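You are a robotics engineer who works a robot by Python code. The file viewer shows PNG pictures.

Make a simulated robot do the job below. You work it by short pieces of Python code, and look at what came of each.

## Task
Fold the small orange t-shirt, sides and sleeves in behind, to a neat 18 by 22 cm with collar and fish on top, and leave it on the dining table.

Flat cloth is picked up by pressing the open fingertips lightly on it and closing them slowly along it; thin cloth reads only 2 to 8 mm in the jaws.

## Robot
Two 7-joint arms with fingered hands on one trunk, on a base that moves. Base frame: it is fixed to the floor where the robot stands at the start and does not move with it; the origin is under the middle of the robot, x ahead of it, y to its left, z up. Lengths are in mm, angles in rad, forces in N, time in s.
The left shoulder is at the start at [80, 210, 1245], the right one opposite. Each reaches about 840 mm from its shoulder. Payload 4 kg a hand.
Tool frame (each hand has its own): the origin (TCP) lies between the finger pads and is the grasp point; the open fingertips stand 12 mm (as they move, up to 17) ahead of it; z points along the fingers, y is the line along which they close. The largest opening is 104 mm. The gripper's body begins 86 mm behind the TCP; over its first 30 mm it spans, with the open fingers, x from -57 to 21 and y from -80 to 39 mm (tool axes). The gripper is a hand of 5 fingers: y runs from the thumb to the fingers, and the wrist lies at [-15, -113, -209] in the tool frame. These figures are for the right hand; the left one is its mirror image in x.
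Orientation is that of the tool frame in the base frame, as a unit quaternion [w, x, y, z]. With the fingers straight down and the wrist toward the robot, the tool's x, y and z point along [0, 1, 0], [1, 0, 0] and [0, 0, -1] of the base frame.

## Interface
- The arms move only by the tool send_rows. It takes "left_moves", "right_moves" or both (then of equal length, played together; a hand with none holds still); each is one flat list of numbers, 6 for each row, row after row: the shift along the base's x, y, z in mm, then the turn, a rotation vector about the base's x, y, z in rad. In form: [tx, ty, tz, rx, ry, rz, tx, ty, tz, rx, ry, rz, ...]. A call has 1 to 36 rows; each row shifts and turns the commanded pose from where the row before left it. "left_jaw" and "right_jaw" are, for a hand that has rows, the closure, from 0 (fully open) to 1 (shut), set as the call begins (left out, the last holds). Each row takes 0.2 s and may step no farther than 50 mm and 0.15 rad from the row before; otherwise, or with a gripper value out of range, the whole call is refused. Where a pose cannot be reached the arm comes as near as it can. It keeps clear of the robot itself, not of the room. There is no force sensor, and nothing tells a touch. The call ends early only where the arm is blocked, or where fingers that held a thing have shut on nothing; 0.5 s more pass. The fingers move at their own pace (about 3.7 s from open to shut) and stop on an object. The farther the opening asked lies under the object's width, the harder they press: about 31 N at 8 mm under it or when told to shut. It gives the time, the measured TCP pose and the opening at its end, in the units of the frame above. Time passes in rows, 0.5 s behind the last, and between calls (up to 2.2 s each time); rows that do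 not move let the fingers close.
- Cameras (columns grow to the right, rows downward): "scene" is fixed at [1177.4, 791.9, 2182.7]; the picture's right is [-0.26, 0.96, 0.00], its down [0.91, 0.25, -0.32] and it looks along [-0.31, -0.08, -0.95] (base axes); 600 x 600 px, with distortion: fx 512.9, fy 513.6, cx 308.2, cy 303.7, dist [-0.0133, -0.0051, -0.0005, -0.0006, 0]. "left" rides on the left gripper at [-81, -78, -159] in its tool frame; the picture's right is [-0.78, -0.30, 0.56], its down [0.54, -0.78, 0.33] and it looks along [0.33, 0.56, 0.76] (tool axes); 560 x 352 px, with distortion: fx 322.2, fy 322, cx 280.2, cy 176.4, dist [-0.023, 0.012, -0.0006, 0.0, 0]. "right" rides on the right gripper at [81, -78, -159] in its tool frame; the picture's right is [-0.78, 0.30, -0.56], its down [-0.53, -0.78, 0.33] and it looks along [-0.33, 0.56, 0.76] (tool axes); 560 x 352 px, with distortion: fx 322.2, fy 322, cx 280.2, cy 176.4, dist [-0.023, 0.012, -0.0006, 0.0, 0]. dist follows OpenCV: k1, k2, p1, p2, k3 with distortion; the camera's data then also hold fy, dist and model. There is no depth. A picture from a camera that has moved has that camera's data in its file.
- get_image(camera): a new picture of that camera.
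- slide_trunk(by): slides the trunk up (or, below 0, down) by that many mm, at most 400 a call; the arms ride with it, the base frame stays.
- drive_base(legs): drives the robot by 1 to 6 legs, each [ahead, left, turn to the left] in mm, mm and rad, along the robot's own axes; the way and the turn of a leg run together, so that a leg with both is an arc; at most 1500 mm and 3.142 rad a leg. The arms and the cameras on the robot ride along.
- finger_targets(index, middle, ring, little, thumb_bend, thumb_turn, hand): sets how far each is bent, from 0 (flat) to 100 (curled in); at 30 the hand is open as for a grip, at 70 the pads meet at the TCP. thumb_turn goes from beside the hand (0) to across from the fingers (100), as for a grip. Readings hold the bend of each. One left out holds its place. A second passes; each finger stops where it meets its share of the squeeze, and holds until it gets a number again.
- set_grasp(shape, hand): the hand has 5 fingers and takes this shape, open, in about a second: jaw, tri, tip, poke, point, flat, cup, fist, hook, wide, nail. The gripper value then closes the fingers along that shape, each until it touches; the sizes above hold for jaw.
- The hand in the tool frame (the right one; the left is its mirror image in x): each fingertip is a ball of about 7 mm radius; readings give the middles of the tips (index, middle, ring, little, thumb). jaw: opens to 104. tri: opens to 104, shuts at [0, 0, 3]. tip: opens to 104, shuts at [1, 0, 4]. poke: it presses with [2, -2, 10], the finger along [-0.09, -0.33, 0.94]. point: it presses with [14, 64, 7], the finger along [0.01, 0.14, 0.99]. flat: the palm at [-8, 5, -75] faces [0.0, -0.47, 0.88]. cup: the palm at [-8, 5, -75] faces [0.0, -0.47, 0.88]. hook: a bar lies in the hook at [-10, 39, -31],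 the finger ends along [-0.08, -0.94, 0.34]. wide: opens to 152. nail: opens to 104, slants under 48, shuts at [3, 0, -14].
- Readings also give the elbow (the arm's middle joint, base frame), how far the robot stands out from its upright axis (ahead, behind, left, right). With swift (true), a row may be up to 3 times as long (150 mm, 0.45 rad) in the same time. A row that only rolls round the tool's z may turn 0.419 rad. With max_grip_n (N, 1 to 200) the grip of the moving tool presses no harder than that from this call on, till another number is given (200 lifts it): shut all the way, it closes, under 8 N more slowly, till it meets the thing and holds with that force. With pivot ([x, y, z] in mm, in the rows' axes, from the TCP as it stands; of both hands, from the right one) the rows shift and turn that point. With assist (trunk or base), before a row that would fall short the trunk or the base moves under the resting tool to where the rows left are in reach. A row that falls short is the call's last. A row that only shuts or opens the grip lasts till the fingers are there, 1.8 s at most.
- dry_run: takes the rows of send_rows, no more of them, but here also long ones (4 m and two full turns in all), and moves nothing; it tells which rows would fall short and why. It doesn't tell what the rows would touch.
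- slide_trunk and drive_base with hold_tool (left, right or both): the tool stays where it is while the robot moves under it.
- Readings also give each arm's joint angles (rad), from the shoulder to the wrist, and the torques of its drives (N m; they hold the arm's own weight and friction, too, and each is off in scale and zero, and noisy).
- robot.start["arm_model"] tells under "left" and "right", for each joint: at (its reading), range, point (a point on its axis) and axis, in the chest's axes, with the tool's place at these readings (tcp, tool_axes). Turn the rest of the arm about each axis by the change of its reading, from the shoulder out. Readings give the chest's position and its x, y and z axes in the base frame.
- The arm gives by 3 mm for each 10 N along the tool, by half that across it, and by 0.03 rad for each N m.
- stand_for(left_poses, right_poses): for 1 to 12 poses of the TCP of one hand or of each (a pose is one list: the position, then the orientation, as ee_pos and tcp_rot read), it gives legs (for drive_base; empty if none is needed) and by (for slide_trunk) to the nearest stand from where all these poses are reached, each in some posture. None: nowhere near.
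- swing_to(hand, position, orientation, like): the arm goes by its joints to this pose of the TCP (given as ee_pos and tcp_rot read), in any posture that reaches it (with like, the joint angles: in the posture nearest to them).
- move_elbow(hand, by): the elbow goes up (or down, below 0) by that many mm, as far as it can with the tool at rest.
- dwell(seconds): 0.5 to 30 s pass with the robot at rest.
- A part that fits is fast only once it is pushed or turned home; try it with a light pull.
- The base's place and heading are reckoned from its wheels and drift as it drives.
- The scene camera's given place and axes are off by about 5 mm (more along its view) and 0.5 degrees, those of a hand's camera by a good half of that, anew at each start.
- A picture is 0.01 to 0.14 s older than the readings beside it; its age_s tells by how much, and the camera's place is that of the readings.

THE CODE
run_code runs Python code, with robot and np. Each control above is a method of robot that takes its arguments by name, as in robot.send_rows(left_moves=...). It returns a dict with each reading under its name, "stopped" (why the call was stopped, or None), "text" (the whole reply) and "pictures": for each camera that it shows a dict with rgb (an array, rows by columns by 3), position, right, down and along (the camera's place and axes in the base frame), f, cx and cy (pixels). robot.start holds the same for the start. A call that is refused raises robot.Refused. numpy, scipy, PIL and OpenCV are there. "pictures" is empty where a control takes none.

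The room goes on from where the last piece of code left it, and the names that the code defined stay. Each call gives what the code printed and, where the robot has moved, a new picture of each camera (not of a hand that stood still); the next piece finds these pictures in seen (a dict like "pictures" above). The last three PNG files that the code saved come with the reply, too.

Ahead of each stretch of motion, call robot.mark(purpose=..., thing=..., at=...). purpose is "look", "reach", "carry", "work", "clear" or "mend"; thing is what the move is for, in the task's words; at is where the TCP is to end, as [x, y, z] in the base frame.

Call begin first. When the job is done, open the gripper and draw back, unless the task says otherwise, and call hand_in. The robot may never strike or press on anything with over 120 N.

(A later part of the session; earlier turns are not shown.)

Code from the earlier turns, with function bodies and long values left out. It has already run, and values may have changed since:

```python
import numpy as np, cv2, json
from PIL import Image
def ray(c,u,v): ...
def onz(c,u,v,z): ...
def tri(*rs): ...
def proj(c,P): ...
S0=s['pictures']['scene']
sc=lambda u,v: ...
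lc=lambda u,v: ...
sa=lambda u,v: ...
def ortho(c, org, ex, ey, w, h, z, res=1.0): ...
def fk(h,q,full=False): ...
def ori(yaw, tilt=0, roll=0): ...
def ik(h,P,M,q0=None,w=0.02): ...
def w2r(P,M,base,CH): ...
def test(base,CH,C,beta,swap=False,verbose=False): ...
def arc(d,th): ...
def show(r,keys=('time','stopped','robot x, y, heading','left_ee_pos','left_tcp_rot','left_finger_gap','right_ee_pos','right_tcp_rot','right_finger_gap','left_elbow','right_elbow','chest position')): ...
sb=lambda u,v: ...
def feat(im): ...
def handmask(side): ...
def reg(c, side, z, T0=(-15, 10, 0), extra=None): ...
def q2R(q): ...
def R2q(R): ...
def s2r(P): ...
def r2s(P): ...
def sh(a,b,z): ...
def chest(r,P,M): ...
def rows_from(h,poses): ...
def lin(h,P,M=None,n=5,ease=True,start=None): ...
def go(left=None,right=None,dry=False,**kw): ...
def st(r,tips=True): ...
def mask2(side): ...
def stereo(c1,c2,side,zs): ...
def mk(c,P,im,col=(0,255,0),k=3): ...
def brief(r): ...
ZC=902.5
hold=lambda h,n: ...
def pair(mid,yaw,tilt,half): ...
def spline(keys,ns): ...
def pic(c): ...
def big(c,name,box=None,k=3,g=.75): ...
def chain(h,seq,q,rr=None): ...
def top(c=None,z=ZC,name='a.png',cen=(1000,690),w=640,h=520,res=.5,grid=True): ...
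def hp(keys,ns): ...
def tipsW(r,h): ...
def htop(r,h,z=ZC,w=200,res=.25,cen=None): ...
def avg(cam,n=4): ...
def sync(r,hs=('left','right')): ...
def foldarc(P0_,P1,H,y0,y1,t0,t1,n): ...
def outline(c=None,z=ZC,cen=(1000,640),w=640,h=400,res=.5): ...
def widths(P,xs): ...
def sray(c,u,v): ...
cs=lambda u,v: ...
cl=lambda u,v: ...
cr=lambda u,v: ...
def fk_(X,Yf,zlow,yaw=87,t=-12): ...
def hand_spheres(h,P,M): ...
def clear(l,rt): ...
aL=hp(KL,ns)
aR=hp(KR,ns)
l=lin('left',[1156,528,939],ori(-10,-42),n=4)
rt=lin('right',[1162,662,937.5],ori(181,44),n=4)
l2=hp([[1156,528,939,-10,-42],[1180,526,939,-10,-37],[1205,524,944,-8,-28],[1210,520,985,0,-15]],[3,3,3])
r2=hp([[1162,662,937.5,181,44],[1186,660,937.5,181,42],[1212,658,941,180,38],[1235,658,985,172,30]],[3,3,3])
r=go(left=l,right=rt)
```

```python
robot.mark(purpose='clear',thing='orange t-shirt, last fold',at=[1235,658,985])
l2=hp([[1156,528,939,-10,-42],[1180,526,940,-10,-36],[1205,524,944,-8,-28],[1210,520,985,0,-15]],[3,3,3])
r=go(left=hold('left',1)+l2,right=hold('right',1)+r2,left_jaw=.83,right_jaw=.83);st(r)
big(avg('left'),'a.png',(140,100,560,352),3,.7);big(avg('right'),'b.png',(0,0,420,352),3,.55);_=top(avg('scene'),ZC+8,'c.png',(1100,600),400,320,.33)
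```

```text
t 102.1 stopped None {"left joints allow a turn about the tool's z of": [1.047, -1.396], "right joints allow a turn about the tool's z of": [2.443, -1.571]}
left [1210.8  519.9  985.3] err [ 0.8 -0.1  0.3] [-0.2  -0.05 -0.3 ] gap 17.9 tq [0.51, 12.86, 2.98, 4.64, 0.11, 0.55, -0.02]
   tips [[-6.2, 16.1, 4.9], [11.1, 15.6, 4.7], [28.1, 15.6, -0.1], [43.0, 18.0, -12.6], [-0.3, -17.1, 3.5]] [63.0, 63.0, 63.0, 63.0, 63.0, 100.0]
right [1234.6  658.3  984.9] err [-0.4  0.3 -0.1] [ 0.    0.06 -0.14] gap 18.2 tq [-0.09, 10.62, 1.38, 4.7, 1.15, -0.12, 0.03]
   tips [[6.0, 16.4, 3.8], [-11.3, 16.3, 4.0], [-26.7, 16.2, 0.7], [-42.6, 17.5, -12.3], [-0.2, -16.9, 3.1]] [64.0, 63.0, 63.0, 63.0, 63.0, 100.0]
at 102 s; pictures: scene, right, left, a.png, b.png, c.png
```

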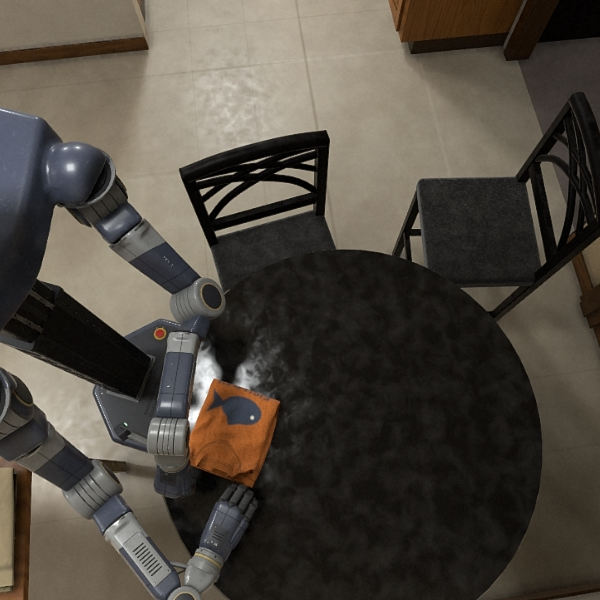

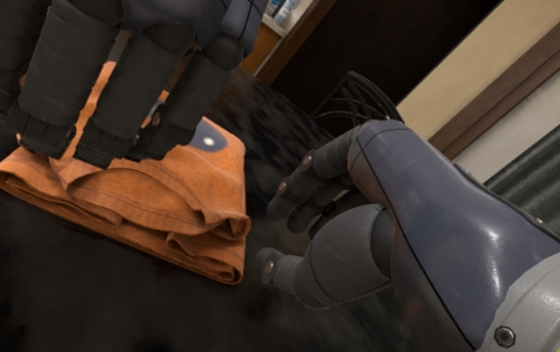

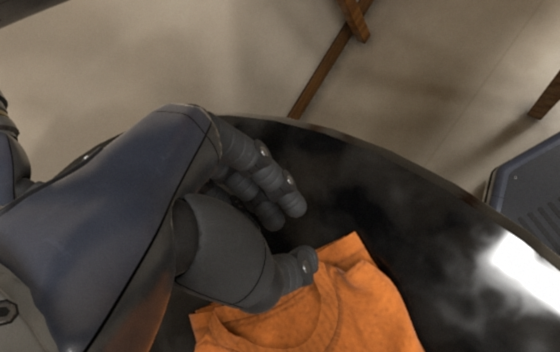

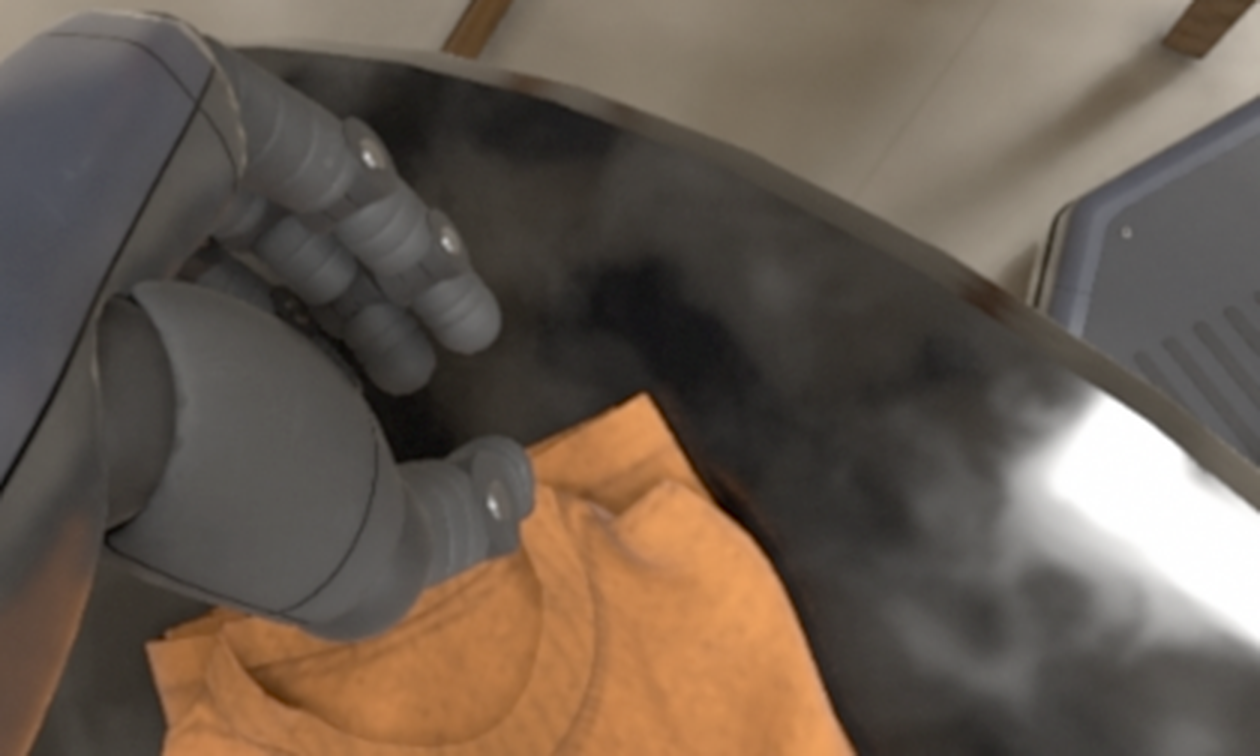

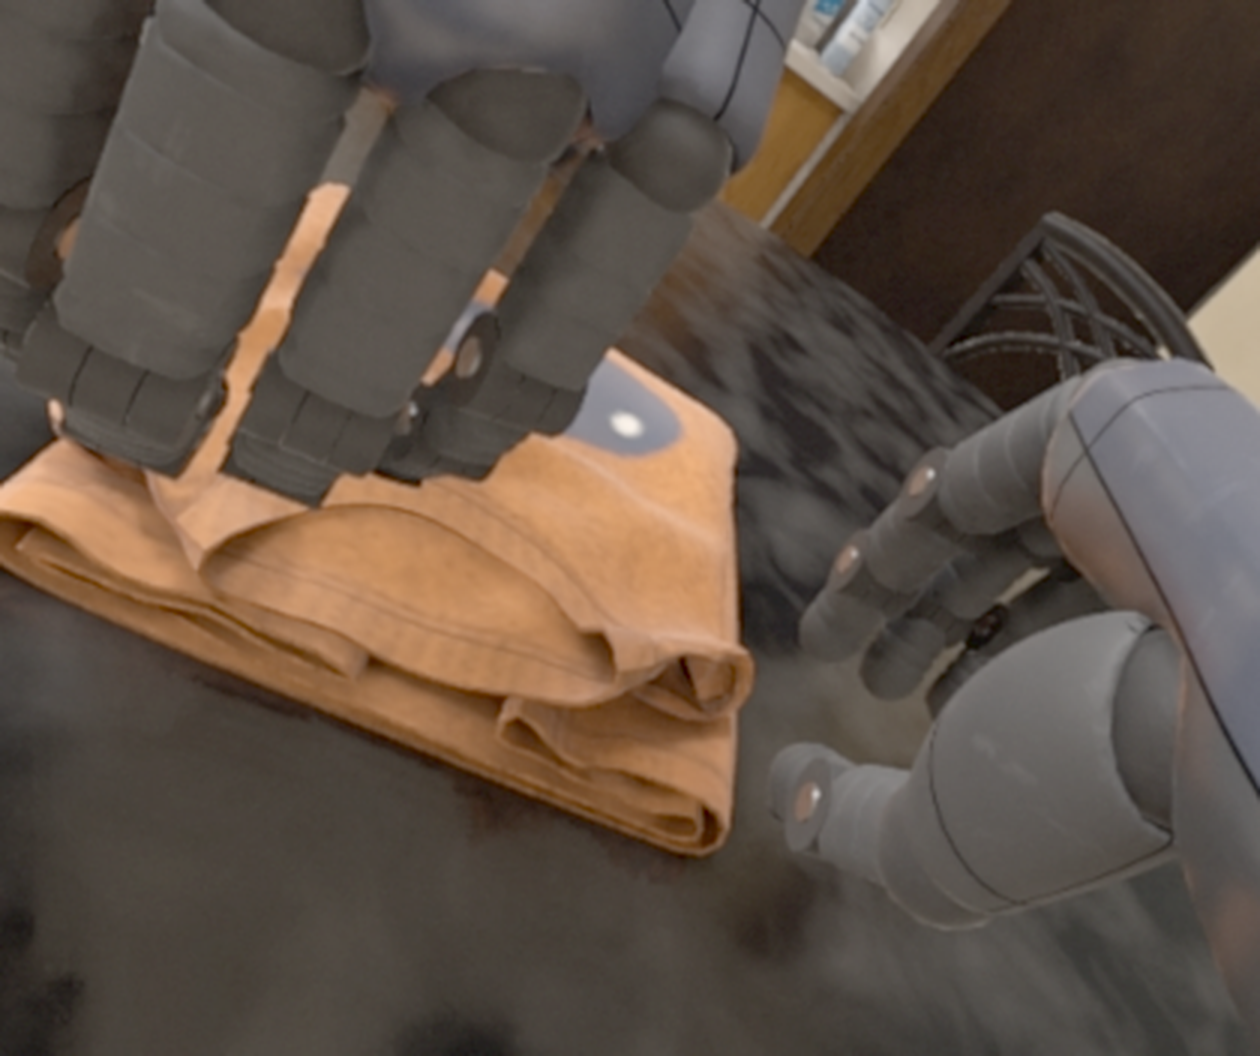

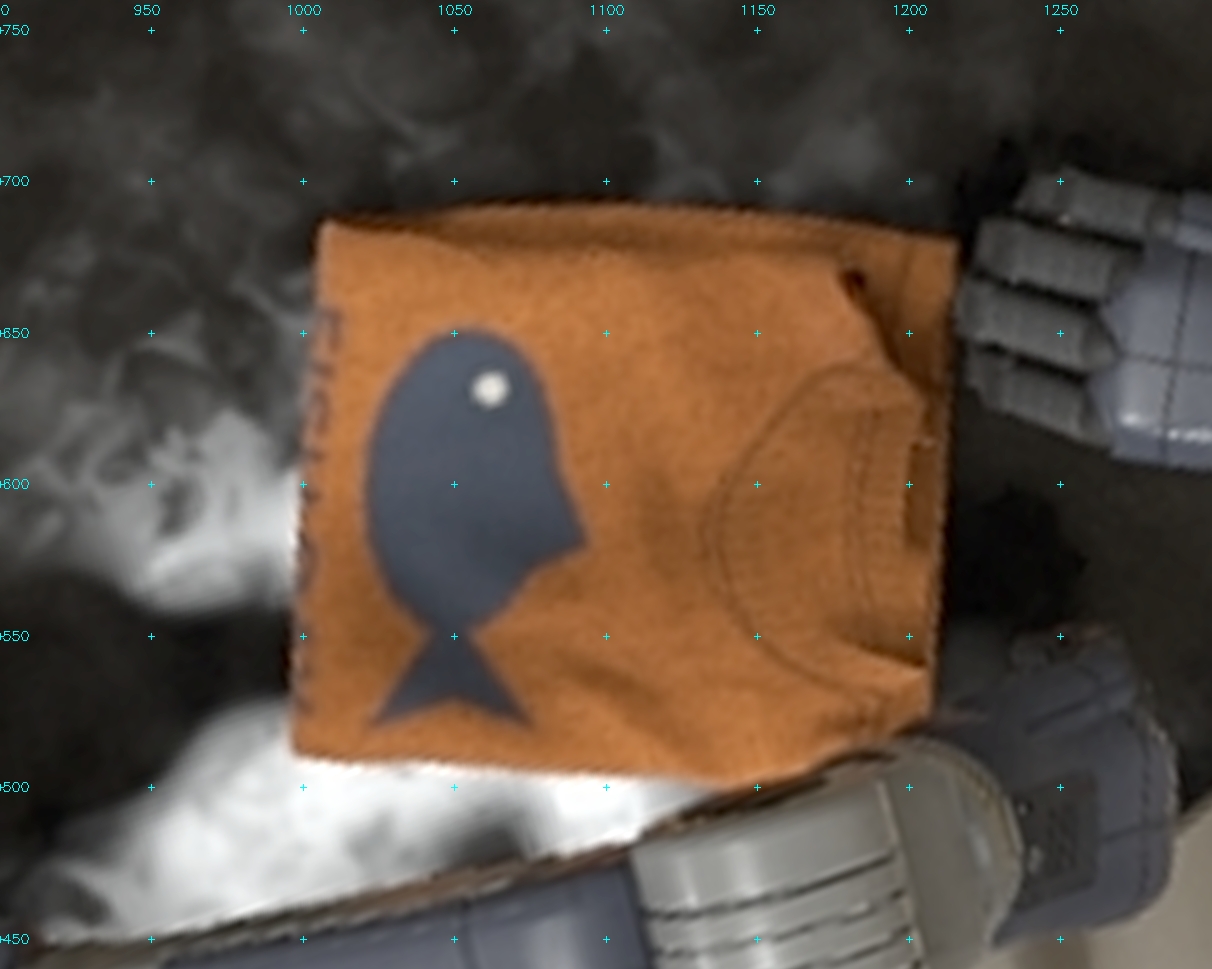

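```python
l=hp([[1210,520,985,0,-15],[1130,505,1050,18,-6],[860,480,1090,70,10]],[4,9])
rt=hp([[1235,658,985,172,30],[1265,640,1040,158,24],[1300,560,1090,115,12]],[4,9])
print(clear(l,rt));d=go(left=l,right=rt,dry=True)['text'];print(d[:300])
if d.startswith('every row'):
    robot.mark(purpose='clear',thing='orange t-shirt, folded',at=[1300,560,1090])
    r=go(left=l,right=rt,left_jaw=0,right_jaw=0);st(r,False)
    S9=avg('scene',8)
    for z in (ZC+3,ZC+12):
        P=outline(S9,z,(1100,600),400,320,.5)
        rc=cv2.minAreaRect(P.astype(np.float32));print(z,rc,'fill',len(P)*.25/(rc[1][0]*rc[1][1]))
    _=top(S9,ZC+8,'a.png',(1100,600),400,320,.33)
    d=np.abs(S9['rgb'].astype(int)-S0['rgb'].astype(int)).sum(2)
    Image.fromarray(np.clip(d*3,0,255).astype(np.uint8)).resize((900,900)).save('b.png')
```

```text
[48, 58, 71, 92, 118, 148, 177, 203, 232, 265, 301, 326, 335]
left hand would fall short: row 11, 12, 13 (row 11: the arm would meet the robot's body; short by 5.0 mm and 0.017 rad; the last pose is in reach with the trunk moved by 100.0 mm; with assist the robot looks for a place from which the rows are in reach)
left fingertips at the last pose, as now bent
at 102 s; pictures: scene
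```

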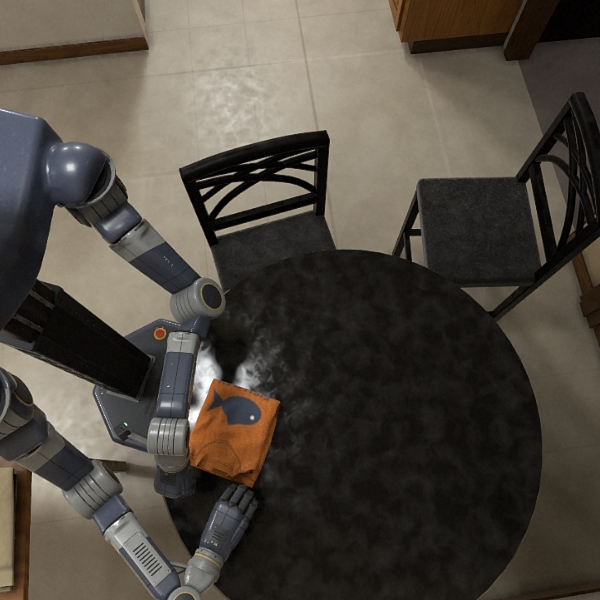

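```python
l=hp([[1210,520,985,0,-15],[1130,525,1045,18,-6],[840,590,1070,65,10]],[4,9])
rt=hp([[1235,658,985,172,30],[1265,650,1040,158,24],[1330,620,1080,115,14]],[4,9])
print(clear(l,rt));d=go(left=l,right=rt,dry=True)['text'];print(d[:300])
if d.startswith('every row'):
    robot.mark(purpose='clear',thing='orange t-shirt, folded',at=[1330,620,1080])
    r=go(left=l,right=rt,left_jaw=0,right_jaw=0);st(r,False)
    S9=avg('scene',8)
    for z in (ZC+3,ZC+12):
        P=outline(S9,z,(1100,600),400,320,.5)
        rc=cv2.minAreaRect(P.astype(np.float32));print(z,rc,'fill',len(P)*.25/(rc[1][0]*rc[1][1]))
    _=top(S9,ZC+8,'a.png',(1100,600),400,320,.33)
    d=np.abs(S9['rgb'].astype(int)-S0['rgb'].astype(int)).sum(2)
    Image.fromarray(np.clip(d*3,0,255).astype(np.uint8)).resize((900,900)).save('b.png')
```

```text
[45, 53, 63, 84, 114, 147, 175, 206, 242, 281, 324, 371, 392]
every row is in reach
left fingertips at the last pose, as now bent (base frame): [[853.0, 602.0, 1069.0], [838.0, 609.0, 1069.0], [822.0, 616.0, 1073.0], [808.0, 622.0, 1085.0], [834.0, 575.0, 1064.0]]
right fingertips at the last pose, as now bent (base frame): [[1317.0, 633.0, 1080.0], [1332.0, 6
t 105.3 stopped None {"left joints allow a turn about the tool's z of": [3.84, -1.047], "right joints allow a turn about the tool's z of": [1.745, -2.967]}
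left [ 840.5  589.8 1070.3] err [ 0.5 -0.2  0.3] [0.03 0.2  0.21] gap 95.8 tq [0.32, 4.99, 0.73, 3.96, 0.2, 1.2, -0.08]
right [1329.5  621.1 1079.4] err [-0.5  1.1 -0.6] [-0.02  0.08 -0.08] gap 101.9 tq [0.18, 7.32, 0.93, 3.52, 0.75, 0.84, -0.06]
905.5 ((1106.025390625, 595.8200073242188), (193.61270141601562, 213.09521484375), 86.72950744628906) fill 0.8003913873581701
914.5 ((1106.4017333984375, 597.4912719726562), (192.19435119628906, 211.70811462402344), 86.71076202392578) fill 0.8000913515692396
at 109 s; pictures: scene, right, left, a.png, b.png
```

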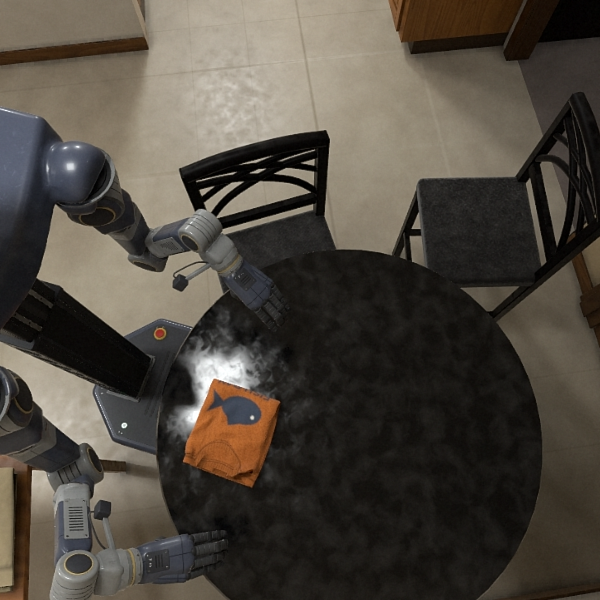

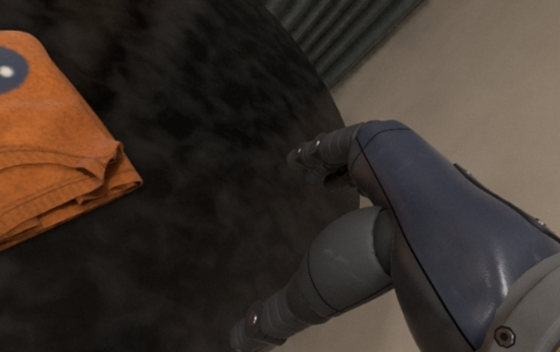

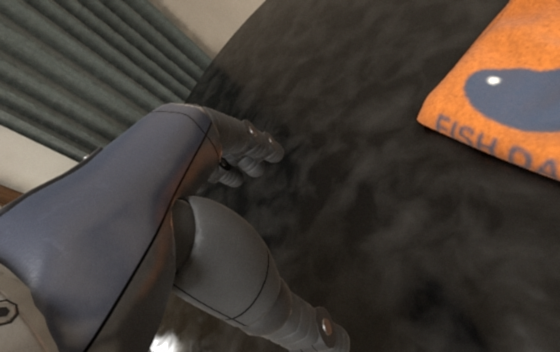

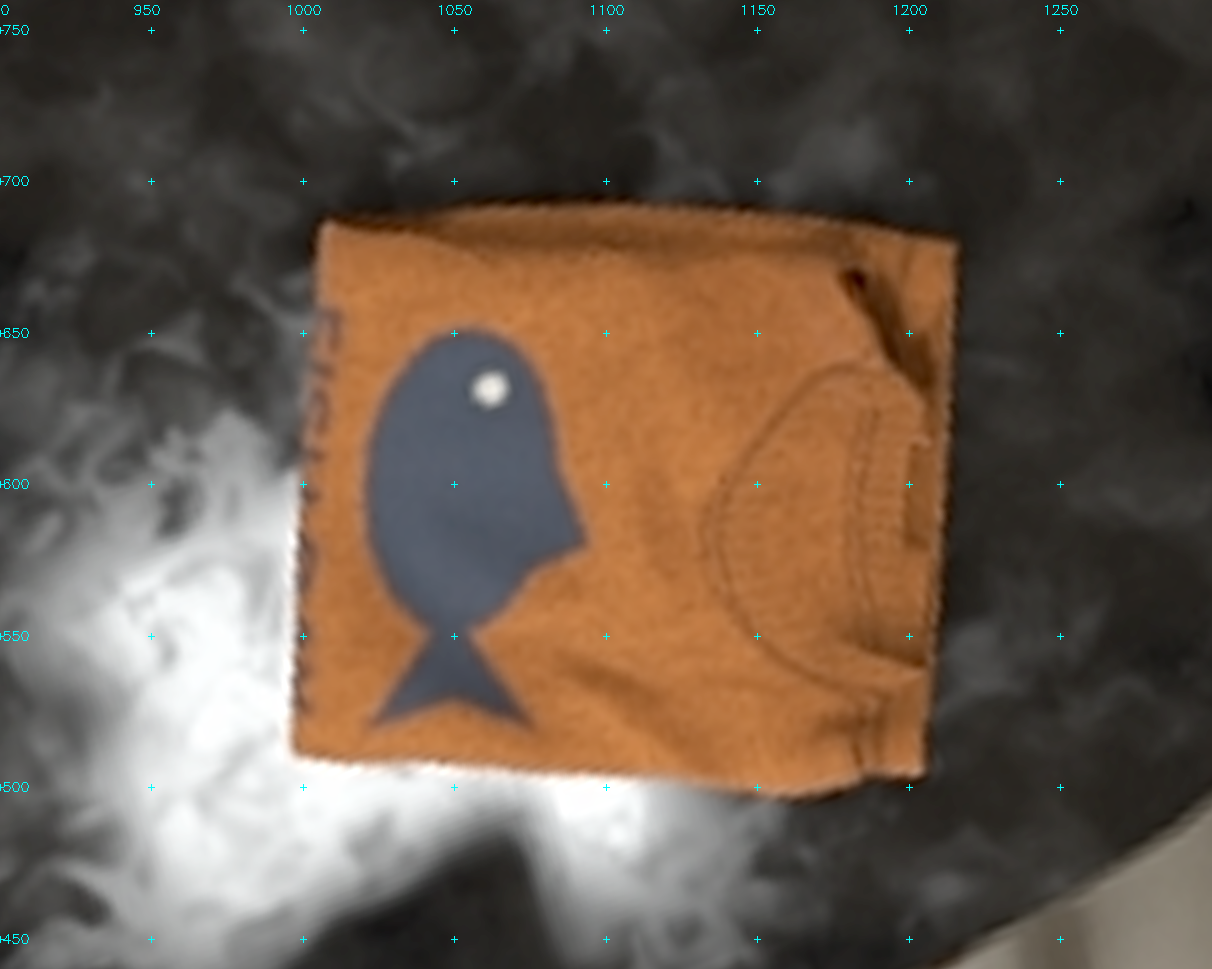

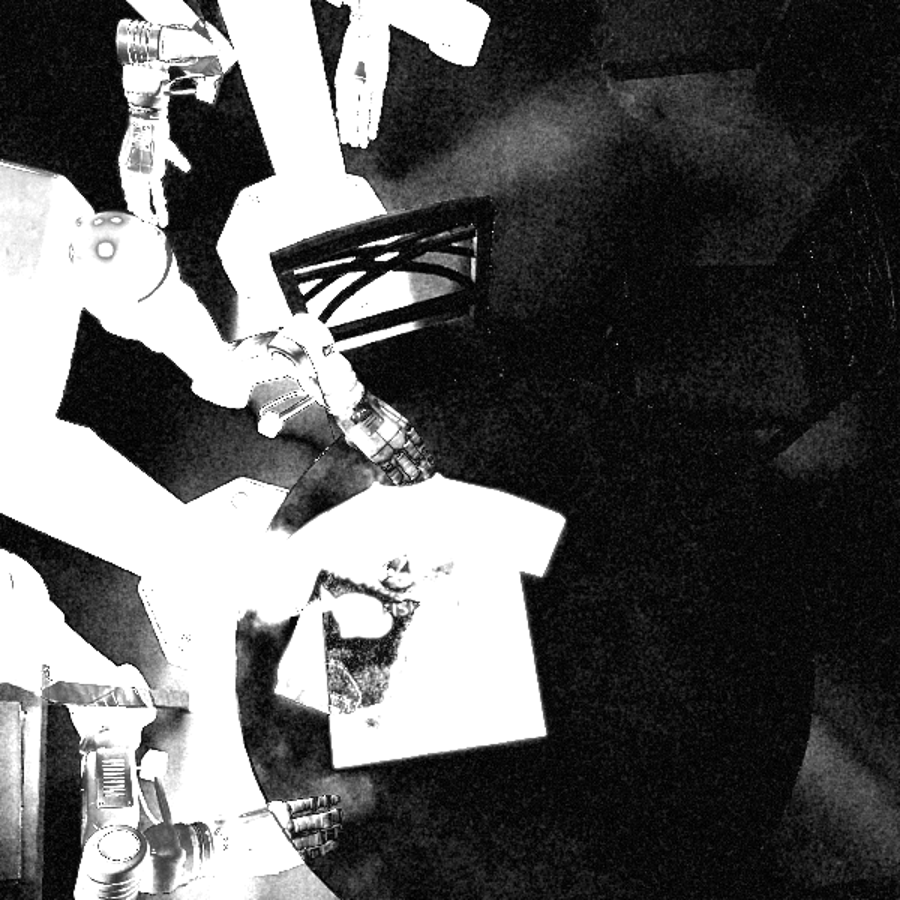

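```python
P=outline(S9,ZC+8,(1100,600),400,320,.5).astype(np.float32)
hull=cv2.convexHull(P);rc=cv2.minAreaRect(P);print('hull fill',cv2.contourArea(hull)/(rc[1][0]*rc[1][1]))
a=np.radians(rc[2]-90);Q=(P-rc[0])@np.array([[np.cos(a),-np.sin(a)],[np.sin(a),np.cos(a)]])
print('widths',[round(float(np.ptp(Q[np.abs(Q[:,0]-x)<.6,1]))) for x in(-95,-60,-20,20,60,95)])
print('lengths',[round(float(np.ptp(Q[np.abs(Q[:,1]-y)<.6,0]))) for y in(-75,-40,0,40,75)])
def crop(c,b,k): return cv2.resize(c['rgb'][b[1]:b[3],b[0]:b[2]],None,fx=k,fy=k,interpolation=cv2.INTER_CUBIC)
Image.fromarray(np.hstack([crop(S0,(0,430,140,600),5),crop(S9,(0,430,140,600),5)])).save('a.png')
Image.fromarray(np.vstack([crop(S0,(160,80,600,330),2),crop(S9,(160,80,600,330),2)])).save('b.png')
big(avg('right'),'c.png',(0,10,200,270),5,.7)
```

```text
hull fill 0.9671666768787993
widths [178, 182, 188, 188, 190, 180]
lengths [207, 209, 211, 208, 211]
at 112 s; pictures: a.png, b.png, c.png
```

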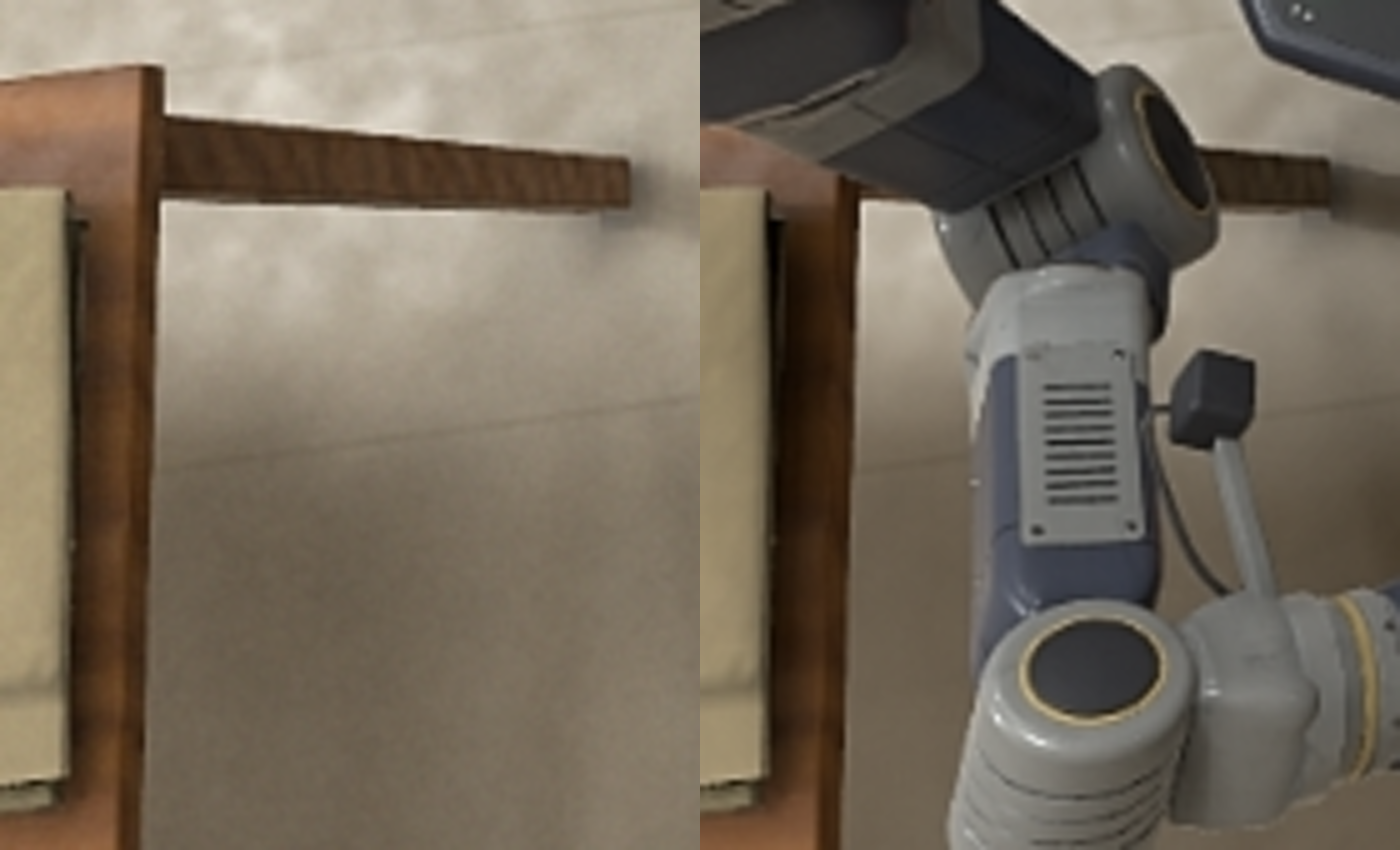

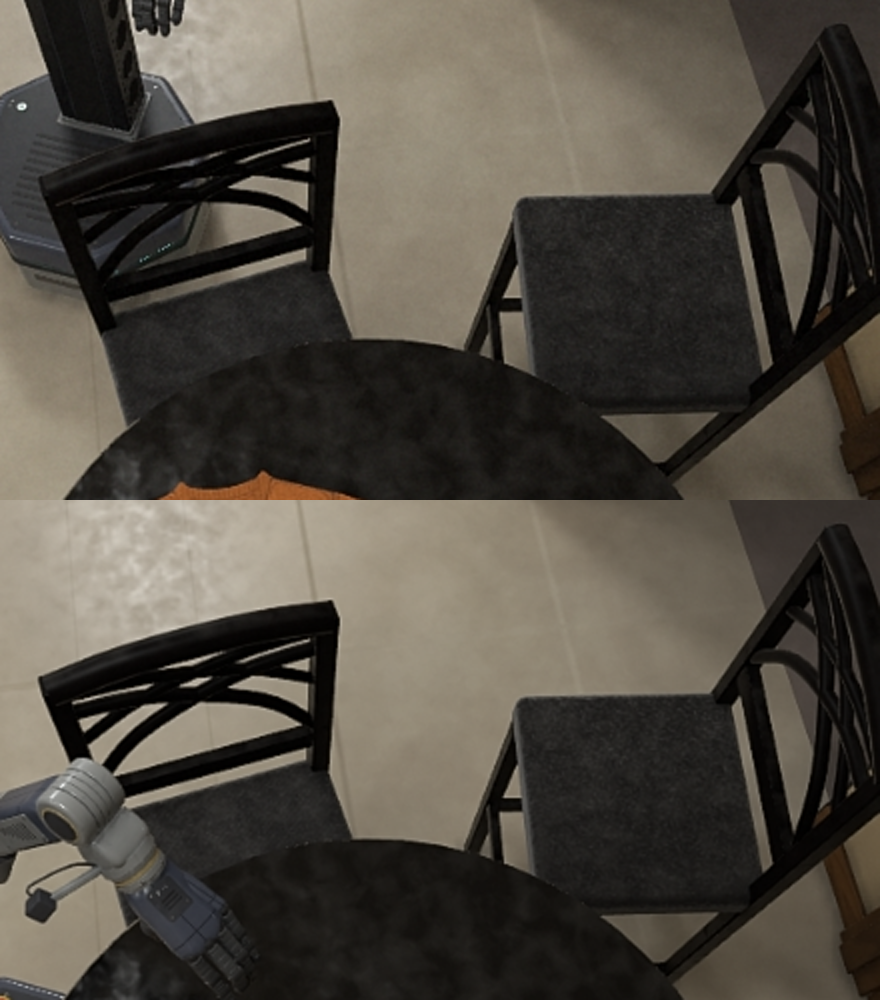

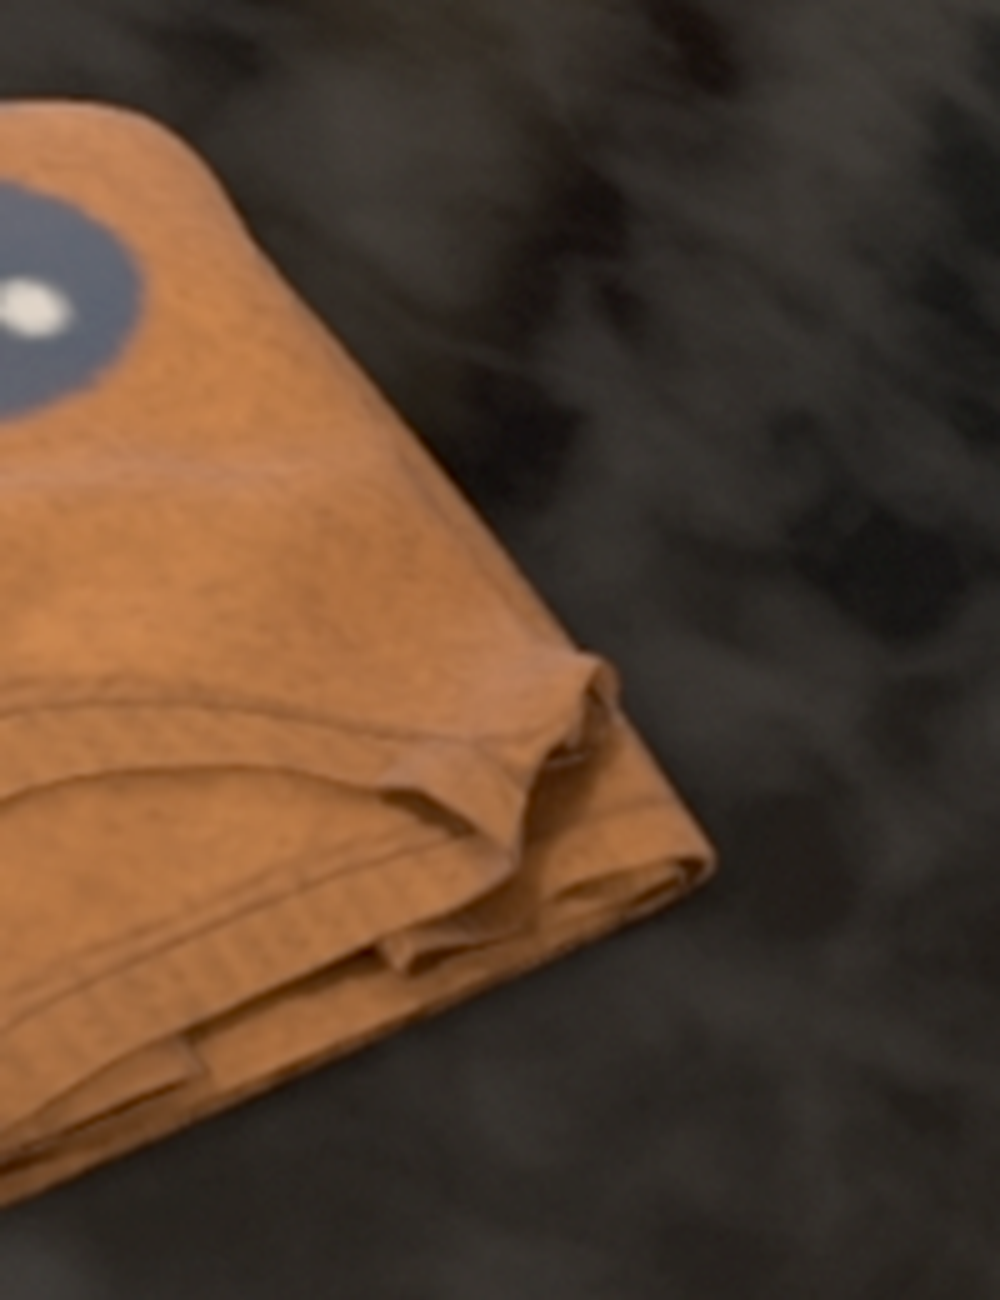

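Request:
hand_in()

```text
Handed in.
```

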